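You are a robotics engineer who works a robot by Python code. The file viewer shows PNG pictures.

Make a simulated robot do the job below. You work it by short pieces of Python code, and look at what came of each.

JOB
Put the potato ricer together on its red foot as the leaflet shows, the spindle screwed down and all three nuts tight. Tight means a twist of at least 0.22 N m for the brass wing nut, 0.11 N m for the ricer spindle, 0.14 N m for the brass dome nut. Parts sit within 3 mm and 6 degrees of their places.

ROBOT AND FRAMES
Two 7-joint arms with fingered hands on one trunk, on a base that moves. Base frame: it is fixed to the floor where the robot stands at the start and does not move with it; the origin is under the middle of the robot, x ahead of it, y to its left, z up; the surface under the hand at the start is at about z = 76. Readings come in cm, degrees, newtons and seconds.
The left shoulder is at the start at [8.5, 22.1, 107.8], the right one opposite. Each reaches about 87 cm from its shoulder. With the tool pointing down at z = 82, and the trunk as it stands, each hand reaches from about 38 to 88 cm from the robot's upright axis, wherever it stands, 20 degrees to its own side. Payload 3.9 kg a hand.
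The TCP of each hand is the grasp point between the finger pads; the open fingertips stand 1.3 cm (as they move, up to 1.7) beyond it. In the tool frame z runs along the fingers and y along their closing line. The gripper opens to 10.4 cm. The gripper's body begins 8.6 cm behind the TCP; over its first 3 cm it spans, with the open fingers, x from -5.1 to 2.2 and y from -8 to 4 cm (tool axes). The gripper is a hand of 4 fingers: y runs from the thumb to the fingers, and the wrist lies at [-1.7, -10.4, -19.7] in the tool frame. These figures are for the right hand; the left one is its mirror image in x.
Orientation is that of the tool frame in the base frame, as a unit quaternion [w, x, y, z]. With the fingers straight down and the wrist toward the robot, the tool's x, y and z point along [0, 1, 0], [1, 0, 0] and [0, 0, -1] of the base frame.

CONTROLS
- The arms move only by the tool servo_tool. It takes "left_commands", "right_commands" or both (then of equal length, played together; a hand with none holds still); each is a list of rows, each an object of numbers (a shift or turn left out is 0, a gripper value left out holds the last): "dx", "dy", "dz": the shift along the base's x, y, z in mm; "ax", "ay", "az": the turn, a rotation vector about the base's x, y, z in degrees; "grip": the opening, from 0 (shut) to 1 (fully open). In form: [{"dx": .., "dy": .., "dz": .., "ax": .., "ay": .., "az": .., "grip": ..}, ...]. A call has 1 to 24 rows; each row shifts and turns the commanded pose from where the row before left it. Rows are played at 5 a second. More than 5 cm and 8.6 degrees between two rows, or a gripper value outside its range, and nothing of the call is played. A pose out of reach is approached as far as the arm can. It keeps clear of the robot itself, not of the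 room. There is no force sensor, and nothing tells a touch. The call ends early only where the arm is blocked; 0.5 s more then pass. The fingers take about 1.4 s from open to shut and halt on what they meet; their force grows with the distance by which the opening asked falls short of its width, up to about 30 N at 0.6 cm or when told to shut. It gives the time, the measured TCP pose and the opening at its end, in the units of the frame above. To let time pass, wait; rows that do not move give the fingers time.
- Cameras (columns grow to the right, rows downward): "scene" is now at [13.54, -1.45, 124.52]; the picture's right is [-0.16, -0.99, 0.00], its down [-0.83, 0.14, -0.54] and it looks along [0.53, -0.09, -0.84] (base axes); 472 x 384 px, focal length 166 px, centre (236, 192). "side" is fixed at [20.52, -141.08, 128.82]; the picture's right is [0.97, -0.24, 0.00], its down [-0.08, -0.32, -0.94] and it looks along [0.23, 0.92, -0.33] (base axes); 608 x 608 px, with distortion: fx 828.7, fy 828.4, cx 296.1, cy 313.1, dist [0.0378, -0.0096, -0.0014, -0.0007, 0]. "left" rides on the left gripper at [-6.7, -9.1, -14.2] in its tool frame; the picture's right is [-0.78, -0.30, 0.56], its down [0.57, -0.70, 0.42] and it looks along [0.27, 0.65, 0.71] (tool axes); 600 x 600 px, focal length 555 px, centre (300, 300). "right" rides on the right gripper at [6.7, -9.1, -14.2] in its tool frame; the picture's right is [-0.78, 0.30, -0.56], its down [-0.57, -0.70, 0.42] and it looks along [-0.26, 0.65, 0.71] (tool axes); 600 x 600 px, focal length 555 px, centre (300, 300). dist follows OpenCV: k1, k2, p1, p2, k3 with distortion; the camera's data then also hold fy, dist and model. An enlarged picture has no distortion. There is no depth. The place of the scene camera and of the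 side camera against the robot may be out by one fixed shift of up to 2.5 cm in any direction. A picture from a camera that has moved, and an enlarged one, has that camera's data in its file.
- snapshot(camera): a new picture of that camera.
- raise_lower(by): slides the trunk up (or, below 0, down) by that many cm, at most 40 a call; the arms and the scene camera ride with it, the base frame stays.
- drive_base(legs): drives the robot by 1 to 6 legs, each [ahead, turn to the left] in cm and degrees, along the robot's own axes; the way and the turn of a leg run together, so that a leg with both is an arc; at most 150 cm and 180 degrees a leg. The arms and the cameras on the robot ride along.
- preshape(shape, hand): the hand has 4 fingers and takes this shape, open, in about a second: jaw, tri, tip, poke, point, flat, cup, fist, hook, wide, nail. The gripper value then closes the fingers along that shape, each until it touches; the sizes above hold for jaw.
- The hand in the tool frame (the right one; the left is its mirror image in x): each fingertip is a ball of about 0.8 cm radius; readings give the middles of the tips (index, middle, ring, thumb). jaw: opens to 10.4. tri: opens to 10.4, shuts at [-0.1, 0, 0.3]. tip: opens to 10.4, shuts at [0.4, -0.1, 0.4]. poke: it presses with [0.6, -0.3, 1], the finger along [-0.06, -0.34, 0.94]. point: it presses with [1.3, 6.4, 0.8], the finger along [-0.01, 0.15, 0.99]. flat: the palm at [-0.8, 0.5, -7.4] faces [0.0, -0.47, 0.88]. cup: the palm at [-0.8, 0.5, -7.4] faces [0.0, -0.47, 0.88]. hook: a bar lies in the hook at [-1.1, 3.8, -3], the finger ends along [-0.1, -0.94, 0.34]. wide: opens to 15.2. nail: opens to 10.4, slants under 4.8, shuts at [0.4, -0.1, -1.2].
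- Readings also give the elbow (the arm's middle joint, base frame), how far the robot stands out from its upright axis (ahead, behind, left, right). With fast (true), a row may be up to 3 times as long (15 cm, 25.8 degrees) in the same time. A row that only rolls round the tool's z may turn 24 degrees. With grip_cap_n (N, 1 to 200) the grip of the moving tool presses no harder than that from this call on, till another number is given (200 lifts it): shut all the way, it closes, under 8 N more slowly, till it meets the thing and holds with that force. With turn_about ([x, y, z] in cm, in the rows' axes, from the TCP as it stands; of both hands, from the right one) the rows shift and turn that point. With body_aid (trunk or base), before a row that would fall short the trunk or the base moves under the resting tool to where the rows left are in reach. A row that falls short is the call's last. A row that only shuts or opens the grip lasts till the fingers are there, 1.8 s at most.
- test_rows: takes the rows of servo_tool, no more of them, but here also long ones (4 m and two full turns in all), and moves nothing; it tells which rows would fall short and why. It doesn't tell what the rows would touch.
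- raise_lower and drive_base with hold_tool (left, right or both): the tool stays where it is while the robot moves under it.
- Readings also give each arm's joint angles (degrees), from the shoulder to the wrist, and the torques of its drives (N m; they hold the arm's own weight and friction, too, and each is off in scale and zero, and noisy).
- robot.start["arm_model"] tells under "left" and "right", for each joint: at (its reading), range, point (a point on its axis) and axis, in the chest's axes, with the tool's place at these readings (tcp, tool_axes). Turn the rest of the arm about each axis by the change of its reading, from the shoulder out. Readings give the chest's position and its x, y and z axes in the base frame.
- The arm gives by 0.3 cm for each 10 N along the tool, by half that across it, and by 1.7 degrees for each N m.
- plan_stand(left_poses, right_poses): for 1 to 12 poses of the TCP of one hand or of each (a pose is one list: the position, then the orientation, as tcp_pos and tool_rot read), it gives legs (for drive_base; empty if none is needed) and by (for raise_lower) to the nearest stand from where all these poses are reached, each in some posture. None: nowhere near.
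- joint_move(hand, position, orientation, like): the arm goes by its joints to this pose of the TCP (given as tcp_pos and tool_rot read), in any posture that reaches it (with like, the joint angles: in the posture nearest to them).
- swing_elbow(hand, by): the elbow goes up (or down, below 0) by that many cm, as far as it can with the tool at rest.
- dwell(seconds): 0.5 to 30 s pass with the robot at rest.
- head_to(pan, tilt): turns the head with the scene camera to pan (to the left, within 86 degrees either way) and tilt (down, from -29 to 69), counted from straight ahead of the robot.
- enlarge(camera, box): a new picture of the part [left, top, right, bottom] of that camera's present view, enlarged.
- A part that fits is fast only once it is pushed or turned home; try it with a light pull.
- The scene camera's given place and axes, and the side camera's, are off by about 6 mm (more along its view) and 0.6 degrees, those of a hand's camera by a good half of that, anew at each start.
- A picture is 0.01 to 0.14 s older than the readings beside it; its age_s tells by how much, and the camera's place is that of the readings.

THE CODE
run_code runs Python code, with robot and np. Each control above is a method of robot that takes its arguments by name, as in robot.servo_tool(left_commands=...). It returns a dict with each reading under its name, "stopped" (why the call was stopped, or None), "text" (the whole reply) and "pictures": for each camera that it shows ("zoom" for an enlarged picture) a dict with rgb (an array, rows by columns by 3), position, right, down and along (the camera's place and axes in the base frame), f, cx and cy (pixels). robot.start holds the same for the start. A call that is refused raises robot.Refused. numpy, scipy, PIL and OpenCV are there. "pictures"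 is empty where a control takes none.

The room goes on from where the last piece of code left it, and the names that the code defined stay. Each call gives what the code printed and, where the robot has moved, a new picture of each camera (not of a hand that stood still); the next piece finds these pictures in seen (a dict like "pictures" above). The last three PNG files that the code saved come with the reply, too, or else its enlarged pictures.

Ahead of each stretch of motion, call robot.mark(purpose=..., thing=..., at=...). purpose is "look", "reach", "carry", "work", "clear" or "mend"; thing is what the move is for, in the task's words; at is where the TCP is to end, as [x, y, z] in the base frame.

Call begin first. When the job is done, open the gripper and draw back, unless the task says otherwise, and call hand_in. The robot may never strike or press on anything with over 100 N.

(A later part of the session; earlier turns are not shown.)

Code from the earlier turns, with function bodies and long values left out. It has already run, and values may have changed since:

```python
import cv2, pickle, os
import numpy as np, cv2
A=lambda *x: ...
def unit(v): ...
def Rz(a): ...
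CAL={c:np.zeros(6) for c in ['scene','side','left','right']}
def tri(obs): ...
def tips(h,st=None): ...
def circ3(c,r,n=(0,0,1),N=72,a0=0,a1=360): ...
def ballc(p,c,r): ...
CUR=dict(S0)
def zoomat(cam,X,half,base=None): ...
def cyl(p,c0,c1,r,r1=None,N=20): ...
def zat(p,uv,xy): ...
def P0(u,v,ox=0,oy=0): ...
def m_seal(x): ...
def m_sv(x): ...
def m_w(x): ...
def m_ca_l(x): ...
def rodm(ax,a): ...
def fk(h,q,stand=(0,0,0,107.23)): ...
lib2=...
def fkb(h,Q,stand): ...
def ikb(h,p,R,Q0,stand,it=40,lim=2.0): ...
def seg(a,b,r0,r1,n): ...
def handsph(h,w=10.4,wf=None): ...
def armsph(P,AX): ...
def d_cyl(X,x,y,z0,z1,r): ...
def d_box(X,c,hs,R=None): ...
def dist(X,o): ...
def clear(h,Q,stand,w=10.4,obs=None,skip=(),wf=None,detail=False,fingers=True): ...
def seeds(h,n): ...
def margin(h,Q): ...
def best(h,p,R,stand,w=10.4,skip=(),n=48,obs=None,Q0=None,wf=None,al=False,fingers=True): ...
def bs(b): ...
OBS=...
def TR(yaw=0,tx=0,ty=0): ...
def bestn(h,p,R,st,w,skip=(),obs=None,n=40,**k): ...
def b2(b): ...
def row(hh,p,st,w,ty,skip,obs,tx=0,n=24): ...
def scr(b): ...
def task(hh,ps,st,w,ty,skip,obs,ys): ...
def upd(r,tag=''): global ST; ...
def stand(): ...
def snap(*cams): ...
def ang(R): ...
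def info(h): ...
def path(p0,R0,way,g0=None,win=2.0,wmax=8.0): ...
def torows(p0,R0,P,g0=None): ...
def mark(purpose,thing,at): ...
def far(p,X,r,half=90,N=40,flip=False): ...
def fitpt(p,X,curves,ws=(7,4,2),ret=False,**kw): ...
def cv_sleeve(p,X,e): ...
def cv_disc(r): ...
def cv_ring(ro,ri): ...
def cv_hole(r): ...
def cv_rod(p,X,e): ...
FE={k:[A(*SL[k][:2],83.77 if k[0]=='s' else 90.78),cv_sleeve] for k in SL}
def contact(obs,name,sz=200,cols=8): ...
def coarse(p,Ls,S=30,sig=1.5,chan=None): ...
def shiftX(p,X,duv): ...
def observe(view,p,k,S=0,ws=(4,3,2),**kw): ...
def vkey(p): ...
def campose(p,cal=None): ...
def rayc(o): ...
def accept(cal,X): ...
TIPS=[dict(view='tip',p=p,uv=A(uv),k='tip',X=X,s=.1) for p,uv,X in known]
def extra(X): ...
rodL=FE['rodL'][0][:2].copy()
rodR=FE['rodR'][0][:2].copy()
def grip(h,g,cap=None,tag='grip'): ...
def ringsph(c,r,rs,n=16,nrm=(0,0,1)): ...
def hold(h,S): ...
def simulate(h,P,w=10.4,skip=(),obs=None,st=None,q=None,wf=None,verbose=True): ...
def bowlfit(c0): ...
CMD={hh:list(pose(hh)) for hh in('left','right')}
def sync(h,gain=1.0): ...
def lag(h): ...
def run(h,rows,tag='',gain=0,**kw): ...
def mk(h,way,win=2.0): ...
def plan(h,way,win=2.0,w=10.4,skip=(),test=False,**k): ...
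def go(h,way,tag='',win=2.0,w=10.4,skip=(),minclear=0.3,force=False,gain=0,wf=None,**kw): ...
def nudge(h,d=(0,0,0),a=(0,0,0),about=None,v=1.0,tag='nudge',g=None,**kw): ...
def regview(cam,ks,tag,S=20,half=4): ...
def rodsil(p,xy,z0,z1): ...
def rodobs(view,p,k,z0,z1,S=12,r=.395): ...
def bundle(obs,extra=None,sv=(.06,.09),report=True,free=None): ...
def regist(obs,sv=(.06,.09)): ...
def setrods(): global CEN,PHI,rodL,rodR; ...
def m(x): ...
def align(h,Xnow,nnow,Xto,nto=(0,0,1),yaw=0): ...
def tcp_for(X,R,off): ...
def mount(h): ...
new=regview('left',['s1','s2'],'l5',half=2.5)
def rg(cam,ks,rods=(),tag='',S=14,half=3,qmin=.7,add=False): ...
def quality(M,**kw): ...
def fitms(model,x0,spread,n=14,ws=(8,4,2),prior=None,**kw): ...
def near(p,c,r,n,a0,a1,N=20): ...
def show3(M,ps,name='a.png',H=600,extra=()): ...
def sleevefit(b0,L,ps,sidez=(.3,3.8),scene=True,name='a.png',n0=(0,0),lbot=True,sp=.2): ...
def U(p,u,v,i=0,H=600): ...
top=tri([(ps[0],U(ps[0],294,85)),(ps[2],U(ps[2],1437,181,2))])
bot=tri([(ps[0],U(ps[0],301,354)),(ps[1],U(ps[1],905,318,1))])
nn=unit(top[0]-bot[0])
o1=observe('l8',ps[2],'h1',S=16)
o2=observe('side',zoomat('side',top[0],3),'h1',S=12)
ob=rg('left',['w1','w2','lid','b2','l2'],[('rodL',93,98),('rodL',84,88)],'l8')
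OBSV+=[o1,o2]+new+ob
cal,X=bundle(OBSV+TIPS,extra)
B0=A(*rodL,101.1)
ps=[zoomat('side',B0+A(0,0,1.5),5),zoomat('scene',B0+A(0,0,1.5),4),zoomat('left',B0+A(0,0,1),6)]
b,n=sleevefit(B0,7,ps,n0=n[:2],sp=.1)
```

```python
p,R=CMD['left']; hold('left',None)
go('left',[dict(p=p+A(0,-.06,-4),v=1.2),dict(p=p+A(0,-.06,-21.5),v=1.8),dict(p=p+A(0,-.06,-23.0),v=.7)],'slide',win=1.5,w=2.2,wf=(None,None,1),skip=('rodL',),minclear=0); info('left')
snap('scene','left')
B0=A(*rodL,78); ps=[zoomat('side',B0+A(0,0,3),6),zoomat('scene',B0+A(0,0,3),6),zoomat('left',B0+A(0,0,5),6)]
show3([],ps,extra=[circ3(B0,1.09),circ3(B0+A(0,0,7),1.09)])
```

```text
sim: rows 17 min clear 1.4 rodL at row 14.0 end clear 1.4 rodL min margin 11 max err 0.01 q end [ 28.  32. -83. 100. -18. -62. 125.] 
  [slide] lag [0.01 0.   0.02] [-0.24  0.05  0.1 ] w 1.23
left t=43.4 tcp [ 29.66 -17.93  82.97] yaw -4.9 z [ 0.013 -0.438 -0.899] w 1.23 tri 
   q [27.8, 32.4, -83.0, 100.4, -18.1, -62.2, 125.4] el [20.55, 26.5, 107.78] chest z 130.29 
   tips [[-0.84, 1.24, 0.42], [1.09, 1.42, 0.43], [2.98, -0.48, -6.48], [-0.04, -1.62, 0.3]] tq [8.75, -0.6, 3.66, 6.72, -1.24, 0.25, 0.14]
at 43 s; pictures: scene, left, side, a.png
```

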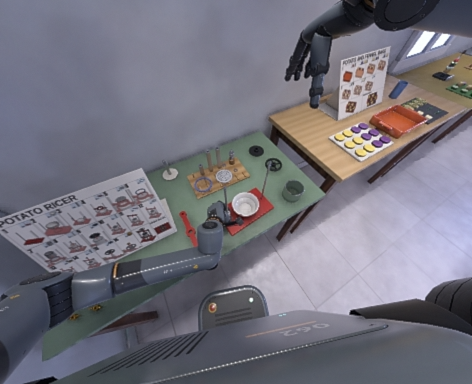

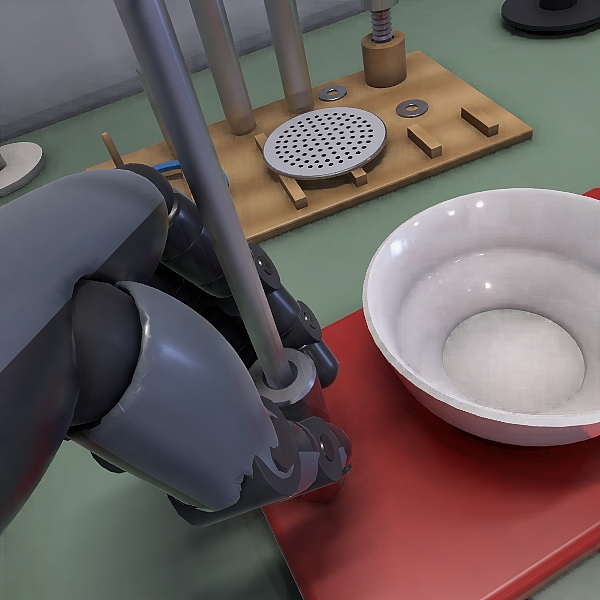

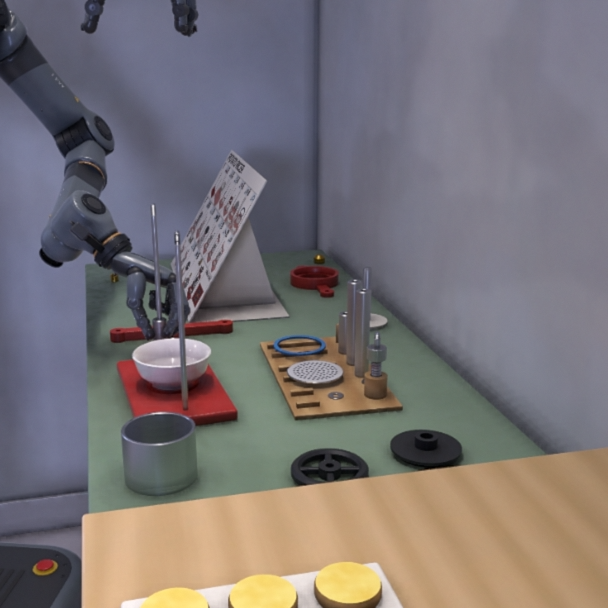

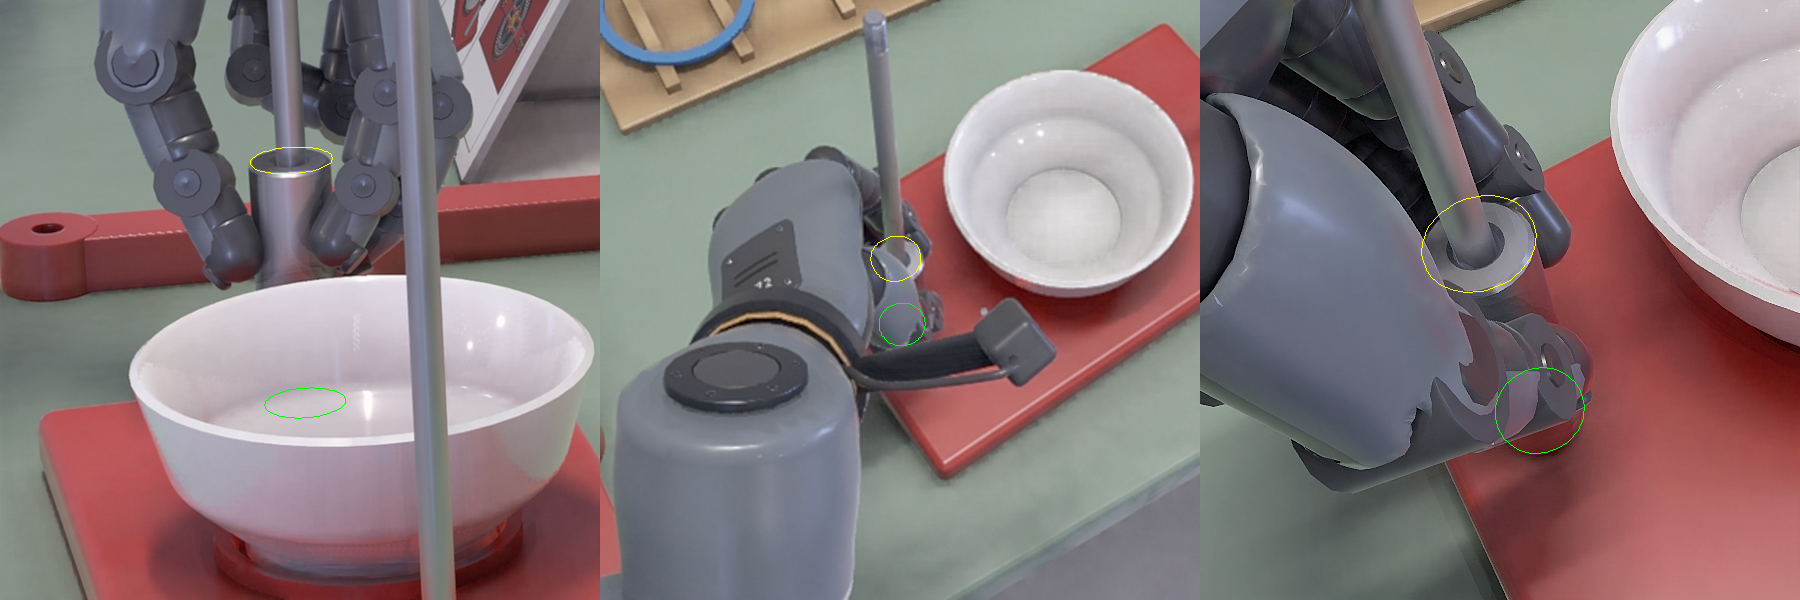

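```python
nudge('left',(0,0,-.12))
mark('clear','short sleeve',CMD['left'][0]+A(0,4,6))
grip('left',.42); sync('left',.5)
OBS['sL']=('c',*rodL,77.9,84.9,1.1); OBS['peg1']=('c',60.26,-13.7,76.8,81,.4)
p,R=CMD['left']; s2=FE['s2'][0]; Rs=TR(10,0,-33); ps2=tcp_for(s2-A(0,0,1.6),Rs,(.1,0,.3))
WT=(None,None,1)
way=[dict(p=p+A(0,3.5,5),v=2),dict(p=p+A(1,5.5,15)),dict(p=A(48,-16,100),R=Rs),dict(p=ps2+A(0,0,8)),dict(p=ps2,v=2)]
mark('reach','short sleeve',ps2)
rows,o=plan('left',way,w=4.4,wf=WT,skip=('s2',),test=True); print(o[1].round(1))
```

```text
[nudge] lag [ 0.07 -0.06  0.06] [-0.24  0.05  0.1 ] w 1.23
  [grip] lag [ 0.05 -0.04  0.02] [-0.24  0.05  0.1 ] w 4.25
sim: rows 20 min clear 0.7 peg1 at row 20.0 end clear 0.7 peg1 min margin 15 max err 0.01 q end [ 48.  15. -69.  41.   6. -27. 120.] 
test: every row is in reach
[0.9 1.  1.  0.9 0.9 1.4 1.8 2.1 2.5 2.8 3.3 3.7 3.6 3.5 3.3 3.8 4.9 6.4 7.8 9.3 9.8 9.8 9.3 8.9 8.1 6.5 5.1 4.  3.5 3.5 3.6 3.4 3.4 3.4 2.6 1.8 1.4 1.  0.8
 0.7]
at 45 s; pictures: scene, left, side
```

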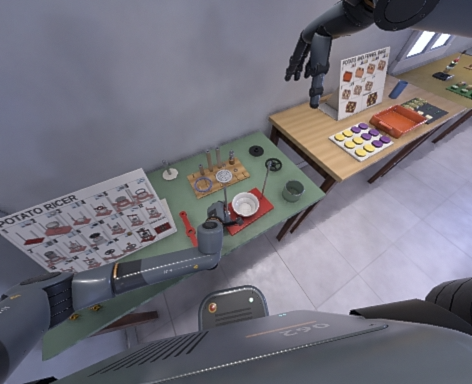

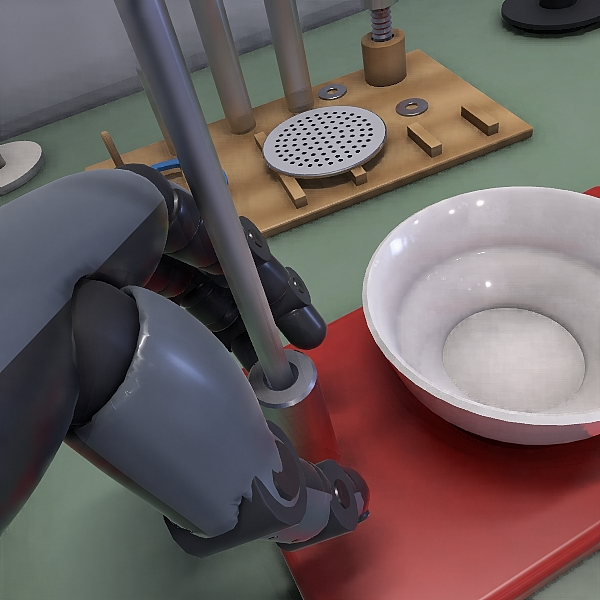

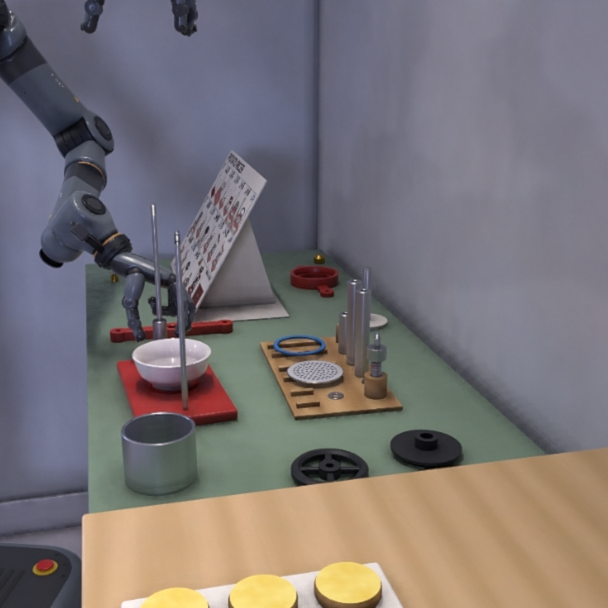

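```python
print('peg top',zat(CUR['left'],(105,133),(60.26,-13.7)))
src=lib2.replace("        f=min(ww/10.4,1)","        if ww=='c':\n            S+=[seg((xk,3,-8.5),(xk,3.3,-3.8),1.1,1.05,4),seg((xk,3.3,-3.8),(xs,.6,-3.7),1.05,1,3),seg((xs,.6,-3.7),(xs,-.7,-5.5),1,.85,2)]; continue\n        f=min(ww/10.4,1)")
lib2=src; exec(lib2); WT=(None,None,'c')
go('left',way,'to s2',w=4.4,wf=WT,skip=('s2',),gain=.5); info('left')
snap('scene','left'); ob=rg('left',['s2'],[],'l9',qmin=2)
print(tips('left')-s2)
q=zoomat('left',s2,4); sd=zoomat('side',s2,4); show3([],[q,sd],extra=[circ3(s2,1.09)]+[ballc(sd,t,.75) for t in tips('left')[[3]]])
```

```text
peg top [ 60.261 -13.71   80.265]
sim: rows 20 min clear 0.9 sL at row 2.0 end clear 1.9 peg1 min margin 15 max err 0.01 q end [ 48.  15. -69.  41.   6. -27. 120.] 
  [to s2] lag [-0.11  0.16  0.03] [-0.16 -0.05  0.17] w 4.25
left t=49.9 tcp [ 59.98 -18.45  82.6 ] yaw 10.2 z [ 0.097 -0.538 -0.837] w 4.25 tri 
   q [46.7, 15.7, -67.6, 41.8, 4.6, -27.7, 120.1] el [24.92, 14.45, 111.87] chest z 130.28 
   tips [[-0.87, 2.85, 0.41], [1.09, 3.02, 0.43], [2.94, -0.7, -5.38], [0.01, -3.1, 0.32]] tq [16.97, 2.43, 3.25, 3.58, -0.84, 0.16, 0.15]
   left s2 [-0.02 -0.06 -0.01] q0.9;
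[[ 2.849 -0.193 -1.131]
 [ 2.729  1.441 -2.22 ]
 [-1.768  5.437  1.63 ]
 [-3.146 -0.469 -1.54 ]]
at 50 s; pictures: scene, left, side, a.png
```

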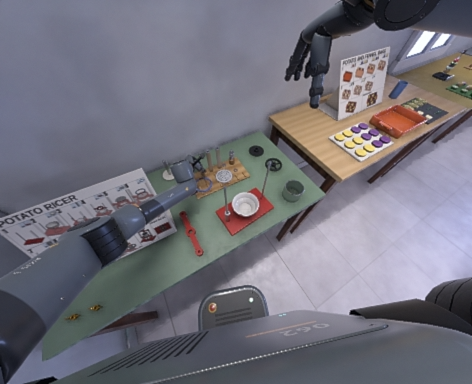

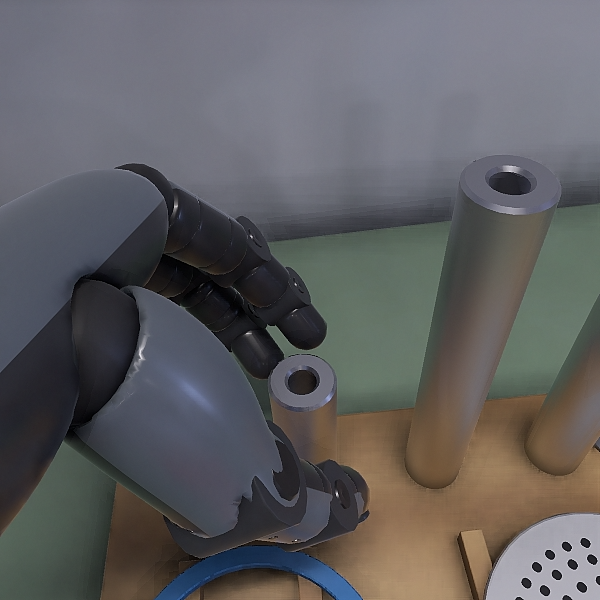

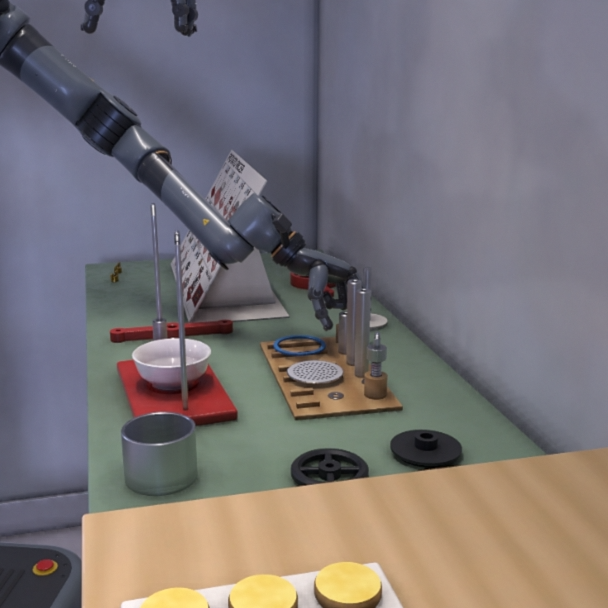

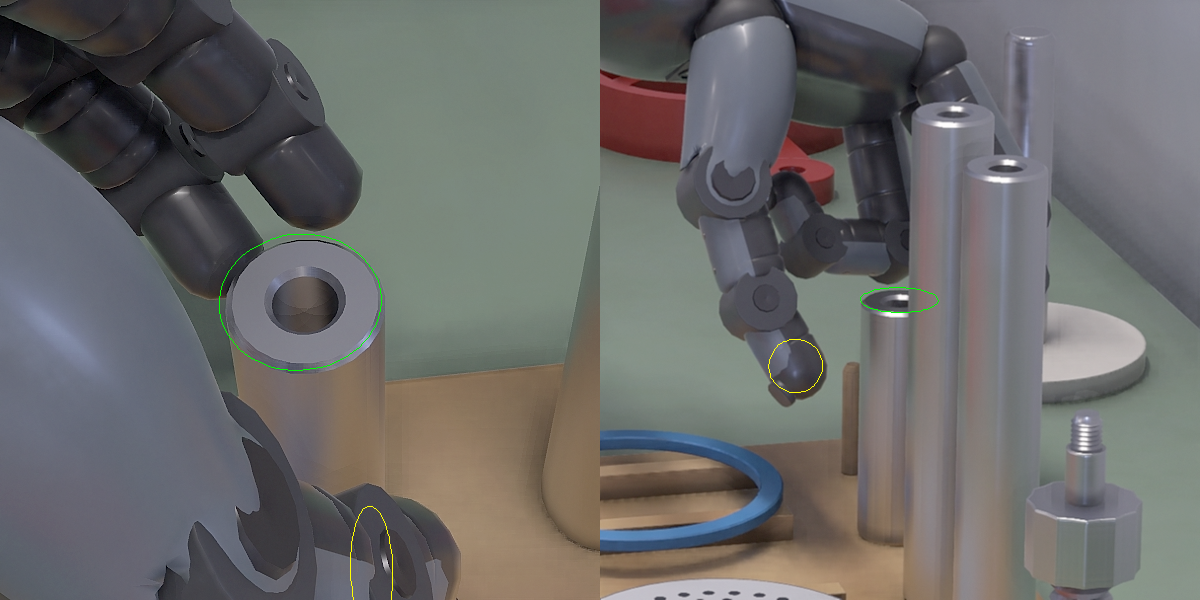

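```python
run('left',[dict(dx=1.0,dy=-1.0,grip=.3),dict(grip=0.0)],'grip',grip_cap_n=6); info('left')
OBS.pop('s2'); OBS['peg2']=('c',60.1,-18.69,76.8,80.3,.4); hold('left',seg(s2-A(0,0,.8),s2-A(0,0,6.2),1.1,1.1,6))
for ty in(-28,-33): print(ty,' '.join('%d:%s/%s'%(y,bs(bestn('left',[*rodR,83.3],TR(y,0,ty),stand(),4.2,('rodR',),wf=WT)),b2(bestn('left',[*rodR,97],TR(y,0,ty),stand(),3,('rodR',),wf=WT))) for y in(-30,-25,-20,-15,-10,-5)))
```

```text
[grip] lag [-0.02 -0.12  0.02] [-0.08 -0.02  0.08] w 0.97
left t=51.5 tcp [ 60.12 -18.75  82.61] yaw 10.2 z [ 0.097 -0.538 -0.837] w 0.97 tri 
   q [47.1, 15.1, -67.7, 40.6, 4.8, -27.3, 120.0] el [25.1, 14.44, 111.9] chest z 130.28 
   tips [[-0.78, 1.15, 0.54], [1.13, 1.4, 0.46], [2.94, -0.7, -5.38], [0.01, -1.78, 0.41]] tq [17.18, 1.77, 2.85, 2.79, -0.72, 0.25, 0.09]
-28 -30:-0.0 rodL   m29/ 2.9/42 -25: 0.9 rodL   m31/ 2.9/36 -20: 1.2 bowl   m27/ 2.9/32 -15: 1.2 bowl   m26/ 2.9/40 -10: 1.1 bowl   m27/ 2.9/35 -5: 1.0 bowl   m23/ 2.9/34
-33 -30:-1.4 rodL   m32/ 3.4/31 -25:-0.4 rodL   m30/ 3.4/28 -20: 0.8 rodL   m29/ 3.4/38 -15: 0.8 bowl   m30/ 3.4/40 -10: 0.7 bowl   m26/ 3.4/28 -5: 0.6 bowl   m26/ 3.4/31
at 51 s; pictures: scene, left, side
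```

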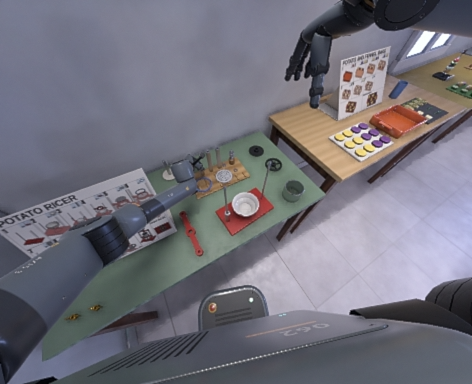

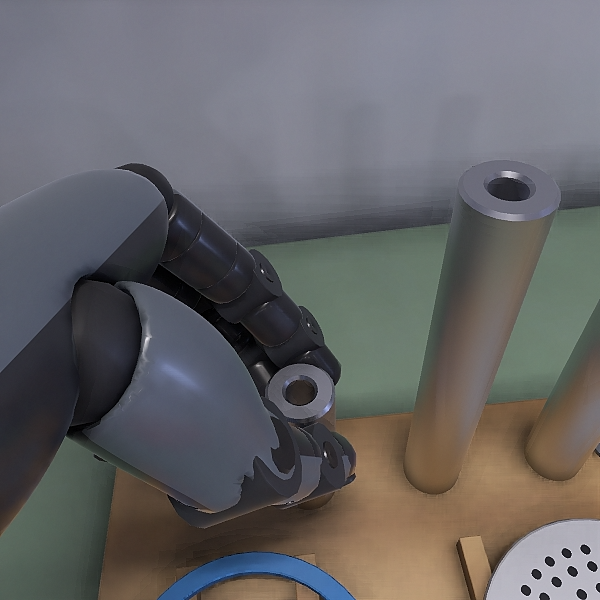

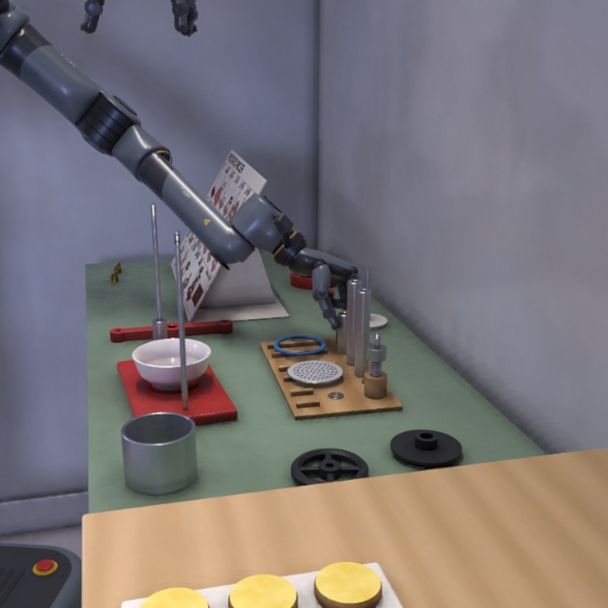

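```python
p,R=CMD['left']; bot=s2-A(0,0,7)
p1,R1=align('left',bot,(0,0,1),[*rodR,104.1],yaw=-20)
way=[dict(p=p+A(0,0,4.5),v=1.5),dict(p=p+A(0,0,11),v=3),dict(p=A(48,-24,110),R=Rz(-10)@R),dict(p=p1+A(2,1,1.5),R=R1),dict(p=p1,v=1.5)]
mark('carry','short sleeve',[*rodR,83.6])
go('left',way,'s2 to rod',w=2.2,win=2,wf=WT,gain=.5); info('left')
snap('scene','left')
rg('scene',['w2','w1','seal','pl','cup'],[('rodR',82,88)],'sc3',add=True); rg('left',['lid','wheel','cup'],[('rodR',90,97)],'l10',add=True)
B0=A(*rodR,104.1); ps=[zoomat('side',B0+A(0,0,2.5),5),zoomat('scene',B0+A(0,0,1.5),4),zoomat('left',B0+A(0,0,2),6)]
b,n=sleevefit(B0+A(-.1,-.2,0),7,ps,n0=(.02,.03),sp=.2); print(b[:2]-rodR,b[2],np.degrees(n[:2]))
```

```text
sim: rows 19 min clear 1.4 peg2 at row 0.5 end clear 4.8 rodR min margin 38 max err 0.01 q end [ 62.  16. -69. 101.  20. -77. 115.]  held: peg2 -1.4@0.5, board -0.0@0.5, rodR 0.3@19.0
  [s2 to rod] lag [ 0.2  -0.07  0.06] [ 0.09 -0.12  0.39] w 1.03
left t=55.6 tcp [ 31.61 -36.54 109.88] yaw -9.5 z [-0.088 -0.537 -0.839] w 1.03 tri 
   q [63.0, 16.7, -69.8, 100.8, 20.4, -76.5, 116.4] el [28.75, 10.9, 118.82] chest z 130.34 
   tips [[-0.82, 1.17, 0.39], [1.11, 1.41, 0.53], [3.04, -0.44, -6.38], [0.02, -1.68, 0.3]] tq [14.83, -0.5, 7.46, 3.7, -1.5, 0.28, 0.16]
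   scene w2 [-1.41 -0.97 -0.61] q0.5; w1 [-1.09 -0.25 -0.81] q0.2; seal [-1.39 -0.31 -0.97] q0.1; pl [-0.02  0.04 -0.02] q0.5; cup [-0.32 -0.06 -0.08] q0.6; rodR [-0.02 -0.02 -0.  ] q0.8;
  view scene [-0.005 -0.001  0.001  0.003 -0.014 -0.001] worst 0.0 sigma
   left lid [-0.08  0.03 -0.08] q0.9; wheel [-0.06  0.05 -0.05] q1.0; cup [-0.02  0.09 -0.04] q0.5; rodR [0.01 0.02 0.  ] q0.8;
  view left [ 0.013 -0.025 -0.013  0.07  -0.011 -0.019] worst 0.5 sigma
  fit [ 31.41  -36.333 104.078   0.037   0.022] q ['0.50', '0.48', '0.47', '0.47']
[0.048 0.182] 104.07814755097773 [2.091 1.236]
at 56 s; pictures: scene, left, side, a.png
```

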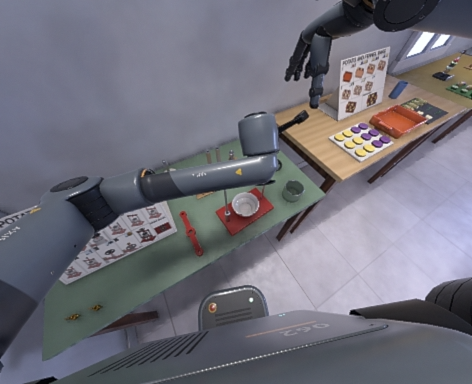

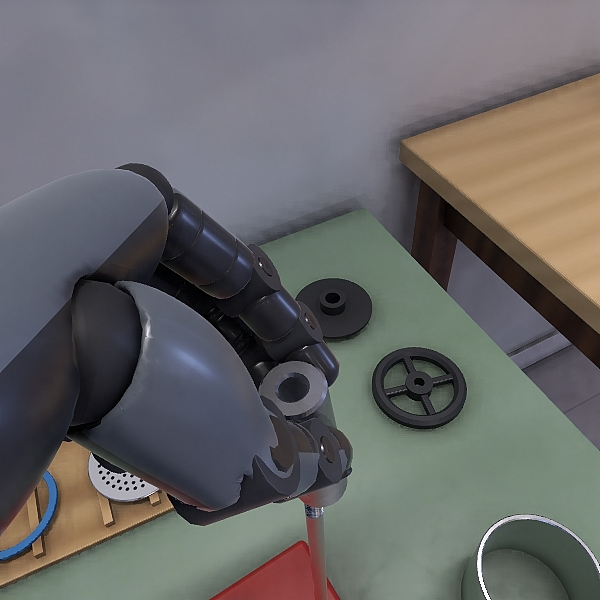

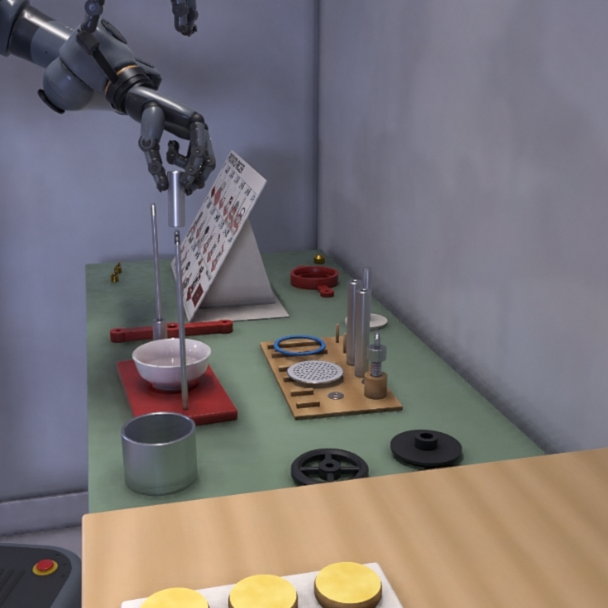

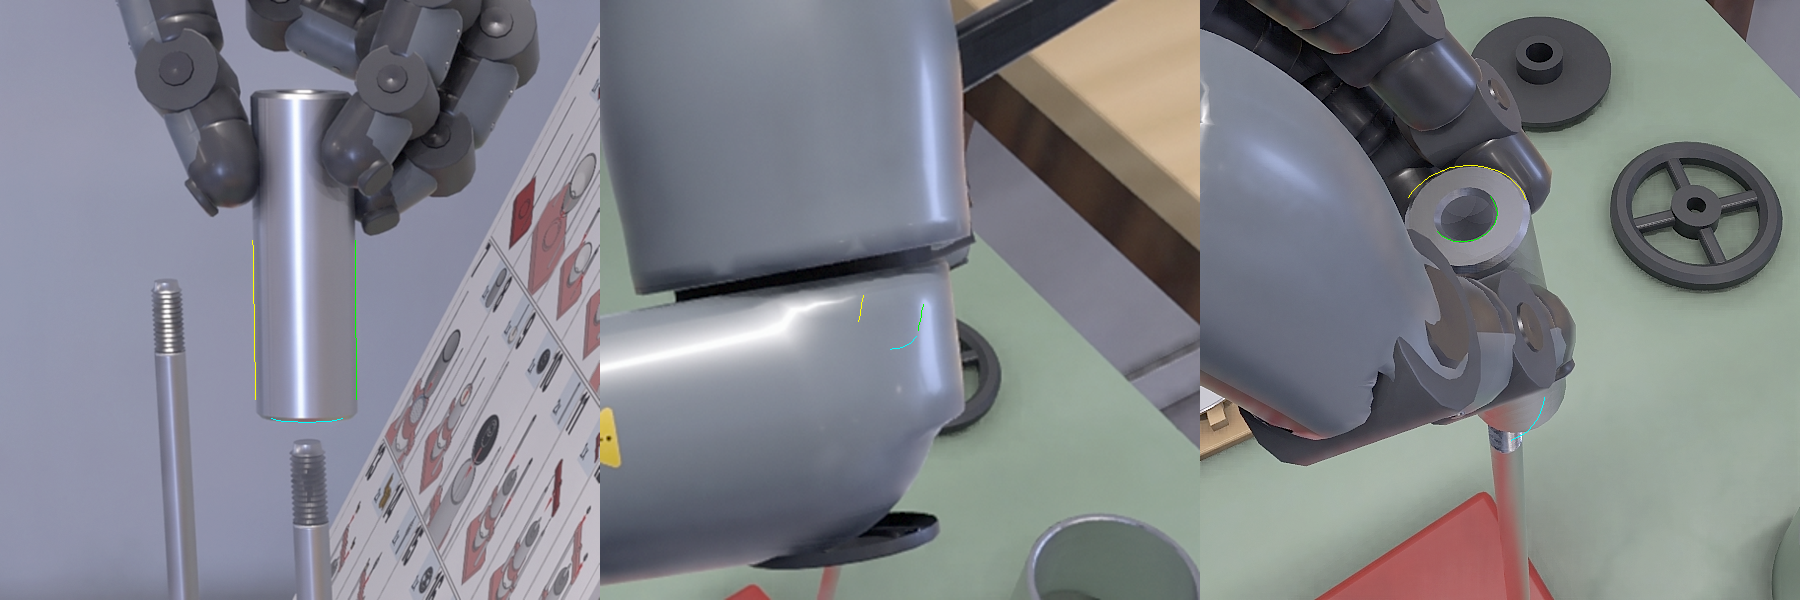

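```python
lb=zoomat('left',B0+A(0,-.3,0),2.5)
def sleevefit2(b0,L,sd,lf,lb,n0=(0,0),sp=.1,arc=(5,85),sidez=(.3,3.8),top=True,sil=(.15,1.0)):
    def m(x):
        b=A(*x[:3]); n=unit(A(x[3],x[4],1)); M=[(sd,q) for q in cyl(sd,b+n*sidez[0],b+n*sidez[1],1.095)]
        M.append((sd,near(sd,b,1.0,n,-50,50,10)))
        if top: M+=[(lf,near(lf,b+n*L,.56,n,-60,120)),(lf,near(lf,b+n*(L-.08),1.095,n,100,240))]
        M.append((lb,near(lb,b+n*.08,1.095,n,*arc,30)))
        return M
    x=fitms(m,[*b0,*n0],[sp,sp,sp,.15*sp,.15*sp],prior=(1,1,1,.1,.1)); show3(m(x),[sd,lf,lb],extra=[])
    return x[:3],unit(A(x[3],x[4],1))
b,n=sleevefit2(A(31.3,-36.8,104.15),7,ps[0],ps[2],lb,n0=(.05,.085),arc=(-20,80)); print(b[:2]-rodR,b[2],np.degrees(n[:2]))
```

```text
fit [ 31.382 -36.608 104.103   0.04    0.061] q ['0.61', '0.60', '0.60', '0.60']
[ 0.021 -0.093] 104.10289233338439 [2.305 3.464]
at 56 s; pictures: a.png
```

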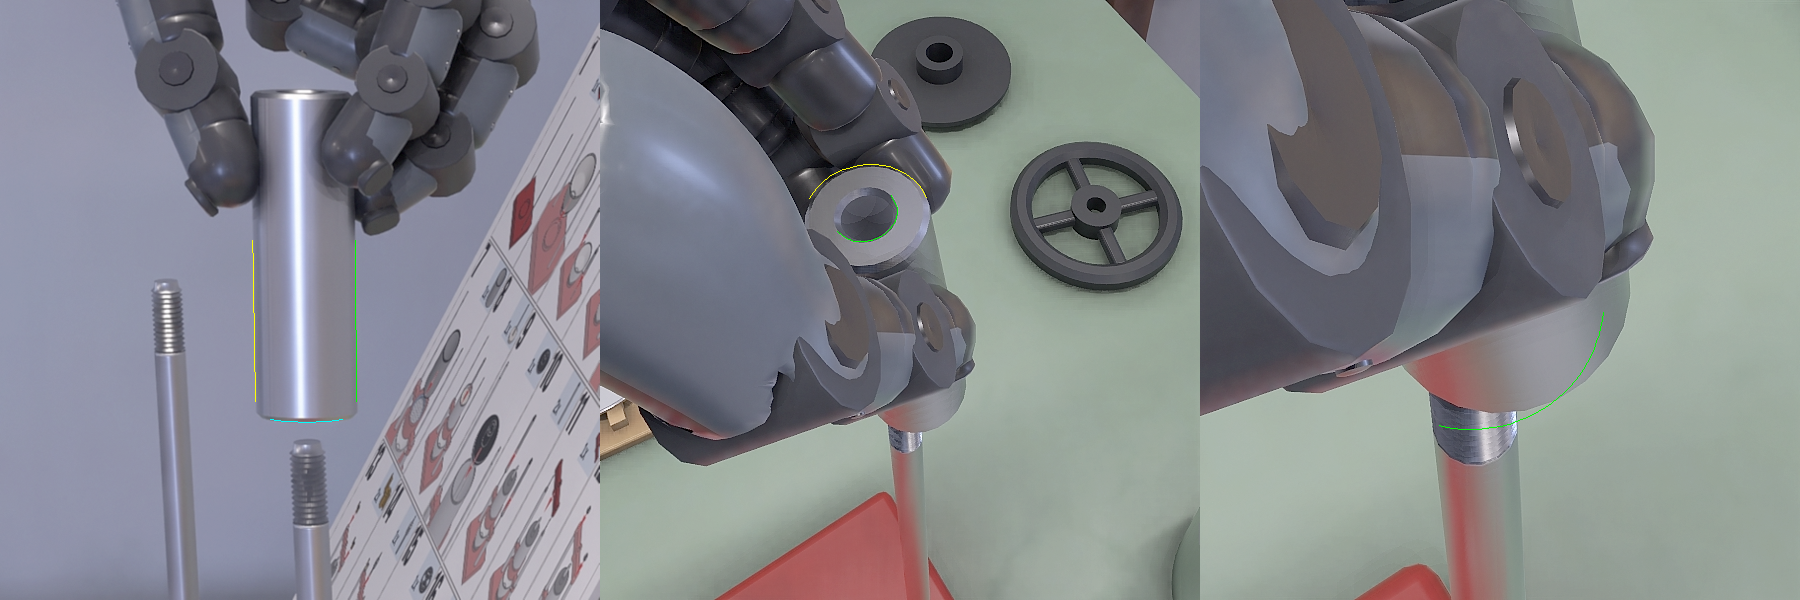

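```python
nn=unit(A(.04,.09,1))
FE['hb']=[A(31.45,-36.9,104.15),lambda p,X,e:[near(p,X+nn*.08,1.095+e*.3,nn,-40,80,40)]]
oa=observe('t',lb,'hb',S=25)
FE['hb'][1]=lambda p,X,e:[near(p,X,1.0,nn,-50,50,14)]+cyl(p,X+nn*.3,X+nn*2,1.095+e)
obb=observe('t',ps[0],'hb',S=12)
print(tri([(lb,oa['uv']),(ps[0],obb['uv'])]),oa['q'],obb['q'])
ex=[circ3([*rodR,101.65],.395),circ3([*rodR,103.45],.3)]+cyl(lb,[*rodR,96],[*rodR,101.6],.395)
show3(oa['M']+obb['M'],[ps[0],lb],extra=ex)
```

```text
(array([ 31.377, -36.878, 104.146]), [0.015137126025664083, 0.015137126025662114]) 0.9 1.0
at 56 s; pictures: a.png
```

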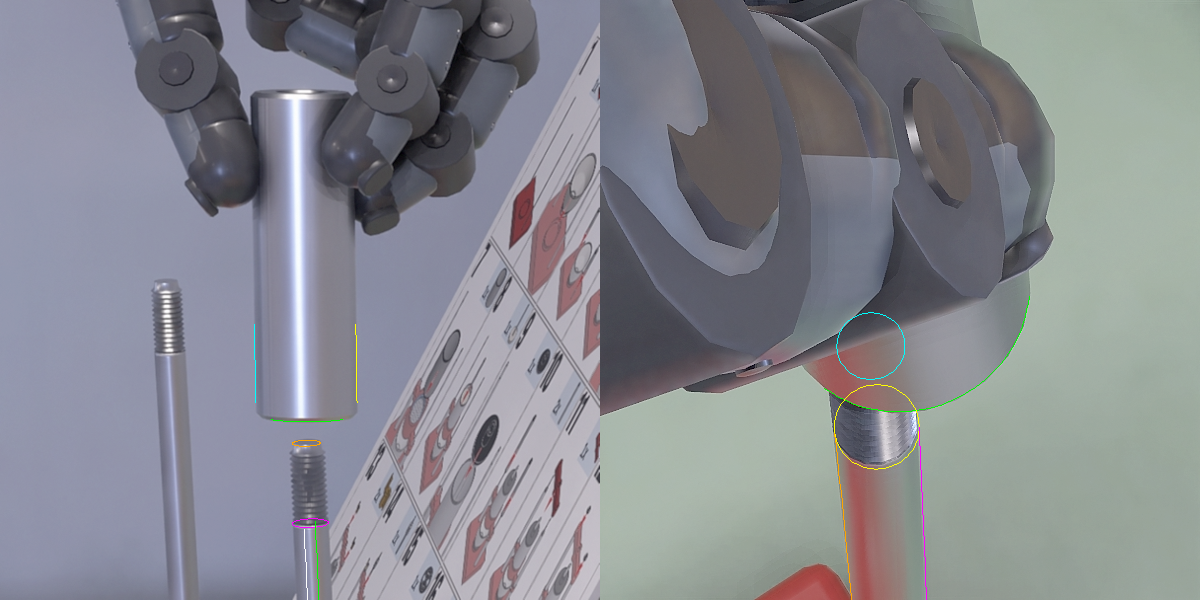

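```python
def meas(p,X,cv,S=20,ws=(4,3,2),**kw):
    X=np.asarray(X,float)
    if S: X=shiftX(p,X,coarse(p,cv(p,X,0),S,chan=kw.get('chan')))
    uv,q,Y,M=fitpt(p,X,cv,ws=ws,ret=True,**kw); return dict(p=p,uv=uv,q=q,M=M,Y=Y)
def tri2(ms,nm=''):
    X,e=tri([(m['p'],m['uv']) for m in ms]); print('  ',nm,X,'miss',np.round(e,3),'q',[round(float(m['q']),2) for m in ms]); return X
def sleeve3(cam,b0,L,n0=(0,0,1),S=25,arc=(-40,80),extra=()):
    n=unit(n0); b=np.asarray(b0,float); t=b+n*L
    lb=zoomat(cam,b,2.5); lt=zoomat(cam,t,3); sb_=zoomat('side',b+n*2.5,5); st_=sb_ if L<8 else zoomat('side',t,4)
    for it in range(2):
        mb=[meas(lb,b,lambda p,X,e:[near(p,X+n*.08,1.095+e*.3,n,*arc,40)],S*(it==0)),meas(sb_,b,lambda p,X,e:[near(p,X,1.0,n,-50,50,14)]+cyl(p,X+n*.3,X+n*2,1.095+e),S*(it==0))]
        mt=[meas(lt,t,lambda p,X,e:[near(p,X,.56+e*.3,n,-80,100),near(p,X-n*.08,1.095+e*.3,n,100,240),near(p,X-n*.1,.465,n,110,250,12)],S*2*(it==0)),meas(st_,t,lambda p,X,e:[near(p,X-n*.03,1.03,n,120,240,12),near(p,X-n*.09,1.095,n,-50,50,12)]+cyl(p,X-n*1.0,X-n*.2,1.095+e,N=10),S*(it==0))]
        if it: b=tri2(mb,'bottom'); t=tri2(mt,'top')
        else: b=tri([(m['p'],m['uv']) for m in mb])[0]; t=tri([(m['p'],m['uv']) for m in mt])[0]
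        n=unit(t-b)
    print('   length %.2f tilt'%np.linalg.norm(t-b),np.degrees(n[:2]))
    show3(sum([m['M'] for m in mb+mt],[]),[sb_,lt,lb] if L<8 else [sb_,st_,lt,lb],H=450,extra=extra); return b,n
b=A(31.377,-36.878,104.146); n=unit(A(.283,.70,6.94))
p1,R1=align('left',b,n,[rodR[0],rodR[1]-.03,103.75])
go('left',[dict(p=p1,R=R1,v=.5,w=2.5)],'align',win=1,w=2.2,wf=WT)
snap('scene','left'); rg('left',['lid','wheel'],[('rodR',90,97),('rodR',98,101.3)])
b,n=sleeve3('left',[*rodR,103.75],7,extra=[circ3([*rodR,101.65],.395)]); print(b[:2]-rodR)
```

```text
sim: rows 4 min clear 4.5 rodR at row 4.0 end clear 4.5 rodR min margin 34 max err 0.00 q end [ 67.  14. -71.  98.  23. -81. 114.]  held: rodR -0.0@4.0, rodL 17.2@4.0, bowl 20.7@4.0
  [align] lag [-0.05 -0.07 -0.05] [ 0.08  0.09 -0.07] w 1.03
   left lid [-0.02  0.11 -0.05] q1.0; wheel [-0.01  0.1  -0.05] q1.0; rodR [0.01 0.05 0.  ] q0.9; rodR [0.01 0.04 0.  ] q0.9;
  view left [ 0.005 -0.02  -0.015  0.06   0.065  0.   ] worst 0.3 sigma
   bottom [ 31.173 -36.588 103.766] miss [0.021 0.021] q [0.8, 0.98]
   top [ 31.205 -36.592 110.765] miss [0.008 0.008] q [0.71, 0.61]
   length 7.00 tilt [ 0.261 -0.027]
[-0.189 -0.073]
at 57 s; pictures: scene, left, side, a.png
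```

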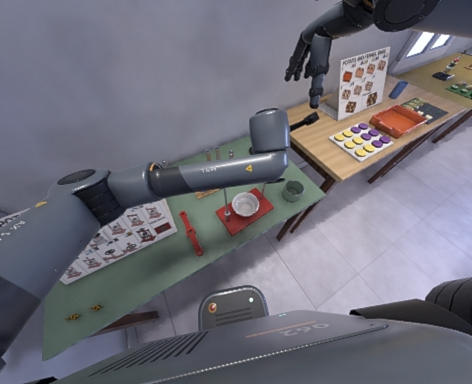

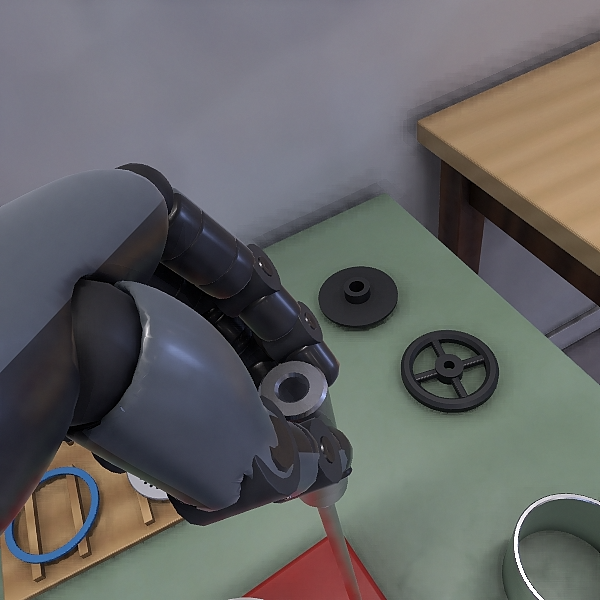

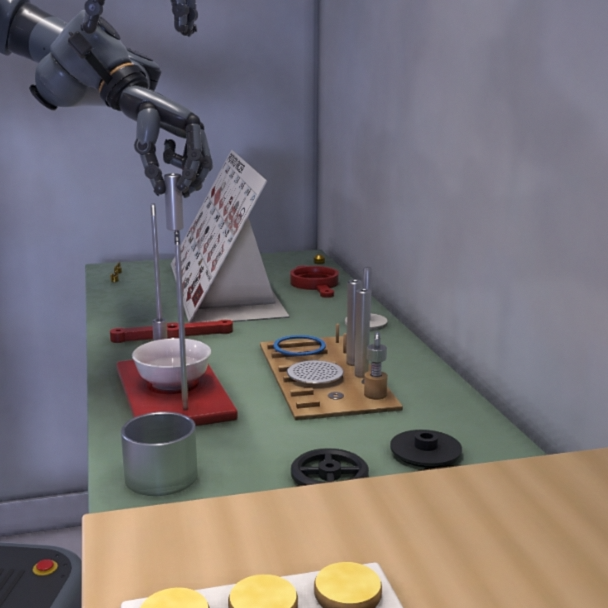

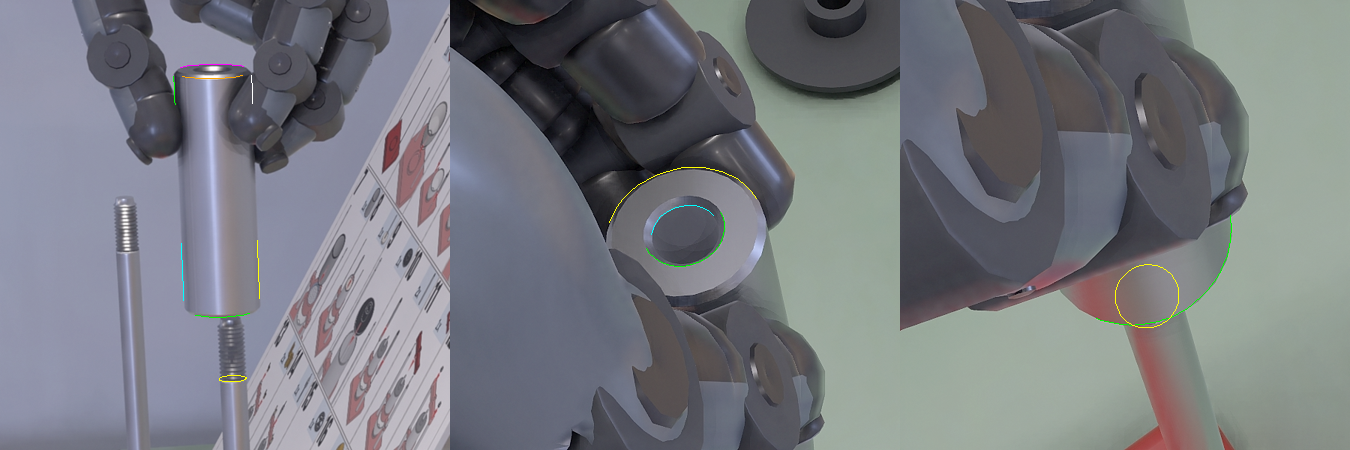

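```python
p,R=CMD['left']
go('left',[dict(p=p+A(.17,.06,-.1),T=1),dict(p=p+A(.17,.06,-1.5),v=.5)],'start',win=1,w=2.2,wf=WT)
snap('scene','left'); rg('left',['lid','wheel'],[('rodR',90,97)])
b,n=sleeve3('left',[*rodR,102.27],7); print(b[:2]-rodR)
```

```text
sim: rows 5 min clear 3.2 rodR at row 5.0 end clear 3.2 rodR min margin 34 max err 0.00 q end [ 65.  14. -72.  97.  22. -79. 114.]  held: rodR -1.0@4.0, rodL 17.2@4.0, bowl 19.2@5.0
  [start] lag [-0.07 -0.08 -0.12] [-0.02 -0.   -0.14] w 1.02
   left lid [-0.07 -0.02 -0.05] q1.0; wheel [-0.06 -0.02 -0.03] q1.0; rodR [-0.02 -0.07 -0.  ] q0.8;
  view left [-0.056 -0.007 -0.02   0.053 -0.004  0.033] worst 0.6 sigma
   bottom [ 31.281 -36.553 102.309] miss [0.005 0.005] q [0.88, 0.91]
   top [ 31.414 -36.584 109.315] miss [0.002 0.002] q [0.17, 0.43]
   length 7.01 tilt [ 1.088 -0.25 ]
[-0.081 -0.038]
at 58 s; pictures: scene, left, side, a.png
```

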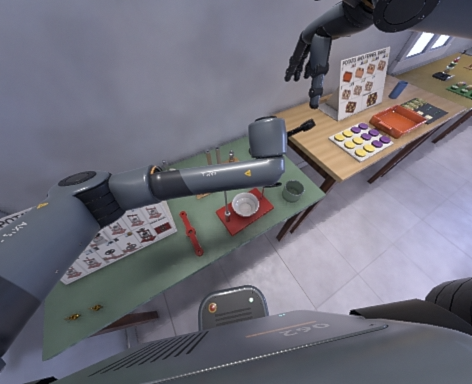

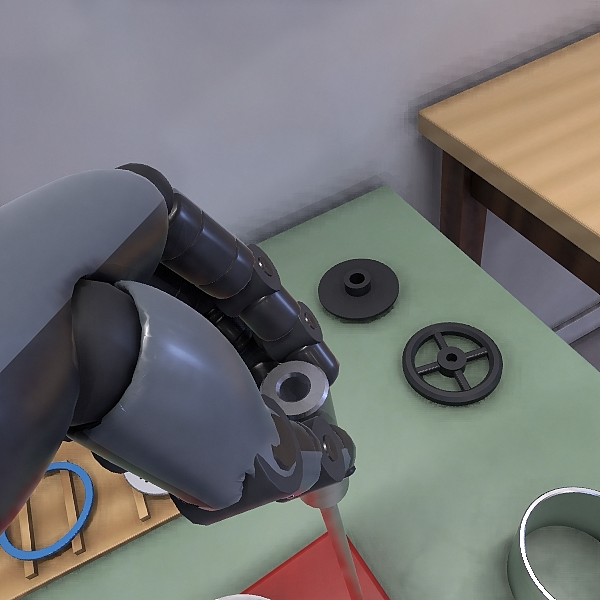

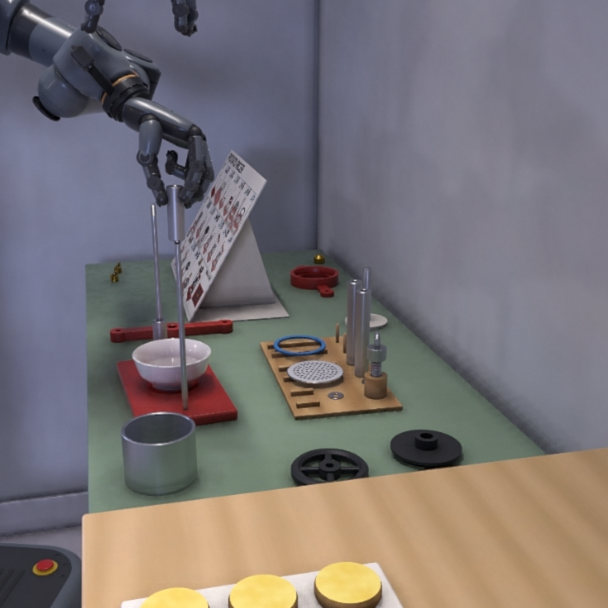

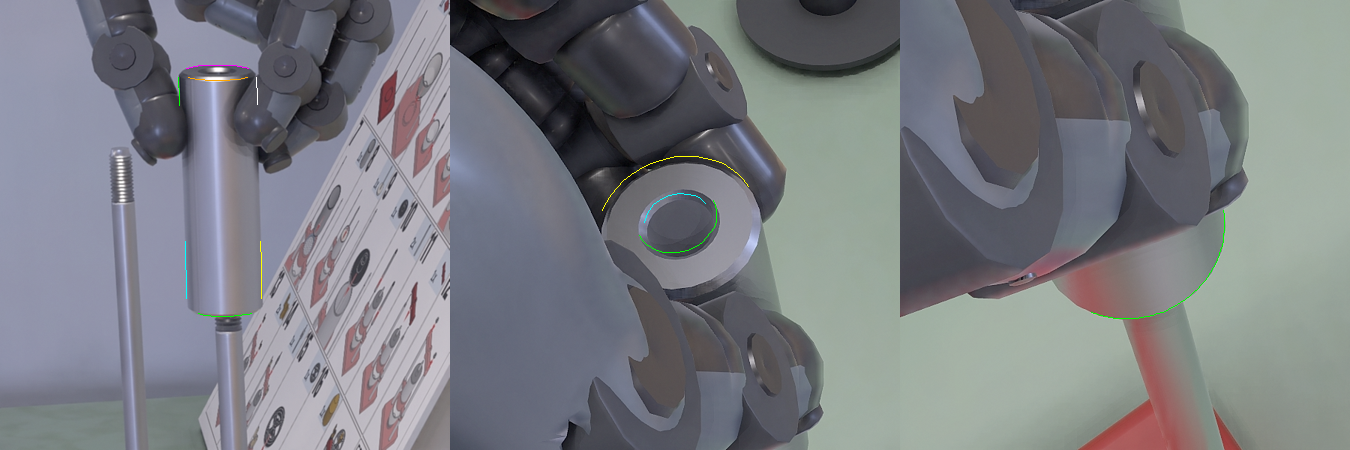

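```python
p,R=CMD['left']; hold('left',None)
go('left',[dict(p=p+A(.06,.04,-.3),T=1),dict(p=p+A(.06,.04,-2),v=.5)],'ease',win=1,w=2.2,wf=WT,skip=('rodR',))
def sidebot(xy,z,S=25):
    sd=zoomat('side',[*xy,z+1],4); m=meas(sd,[*xy,z],lambda p,X,e:[near(p,X,1.0,(0,0,1),-50,50,14)]+cyl(p,X+A(0,0,.3),X+A(0,0,2),1.095+e),S)
    X=zat(sd,m['uv'],xy); print('  side: bottom',X-A(*xy,0),'q %.2f'%m['q']); return X,m
X,m_=sidebot(rodR,100.3)
p,R=CMD['left']; dz=X[2]-77.95
rows,o=plan('left',[dict(p=p+A(0,0,-dz+1.5),v=1.8),dict(p=p+A(0,0,-dz),v=.7)],win=1.5,w=2.2,wf=WT,skip=('rodR',),test=True); print(o[1].round(1),o[2][-1])
c,k=clear('left',o[0],stand(),2.2,{'rodL':OBS['rodL']},wf=WT); print(c.round(1))
```

```text
sim: rows 6 min clear 9.9 rodR at row 6.0 end clear 9.9 rodR min margin 36 max err 0.00 q end [ 64.  14. -74.  96.  20. -77. 115.] 
  [ease] lag [ 0.02 -0.07 -0.03] [-0.02 -0.   -0.14] w 1.08
  side: bottom [  0.04   -0.004 100.238] q 0.76
sim: rows 16 min clear 1.6 bowl at row 16.0 end clear 1.6 bowl min margin 26 max err 0.01 q end [ 51.   3. -91.  64.   2. -52. 128.] 
test: every row is in reach
[9.6 9.3 8.7 8.1 7.3 6.6 5.9 5.2 4.5 3.9 3.3 2.8 2.3 2.1 2.1 2.1 2.1 2.1 2.1 2.1 2.1 2.1 2.1 2.1 2.1 2.1 2.1 2.1 2.1 1.8 1.7 1.6] bowl
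[12.4 11.3 10.1  9.1  8.1  7.2  6.4  5.8  5.4  5.2  5.2  5.1  5.1  5.1  5.1  5.1]
at 59 s; pictures: scene, left, side, 368_zoom.png
```

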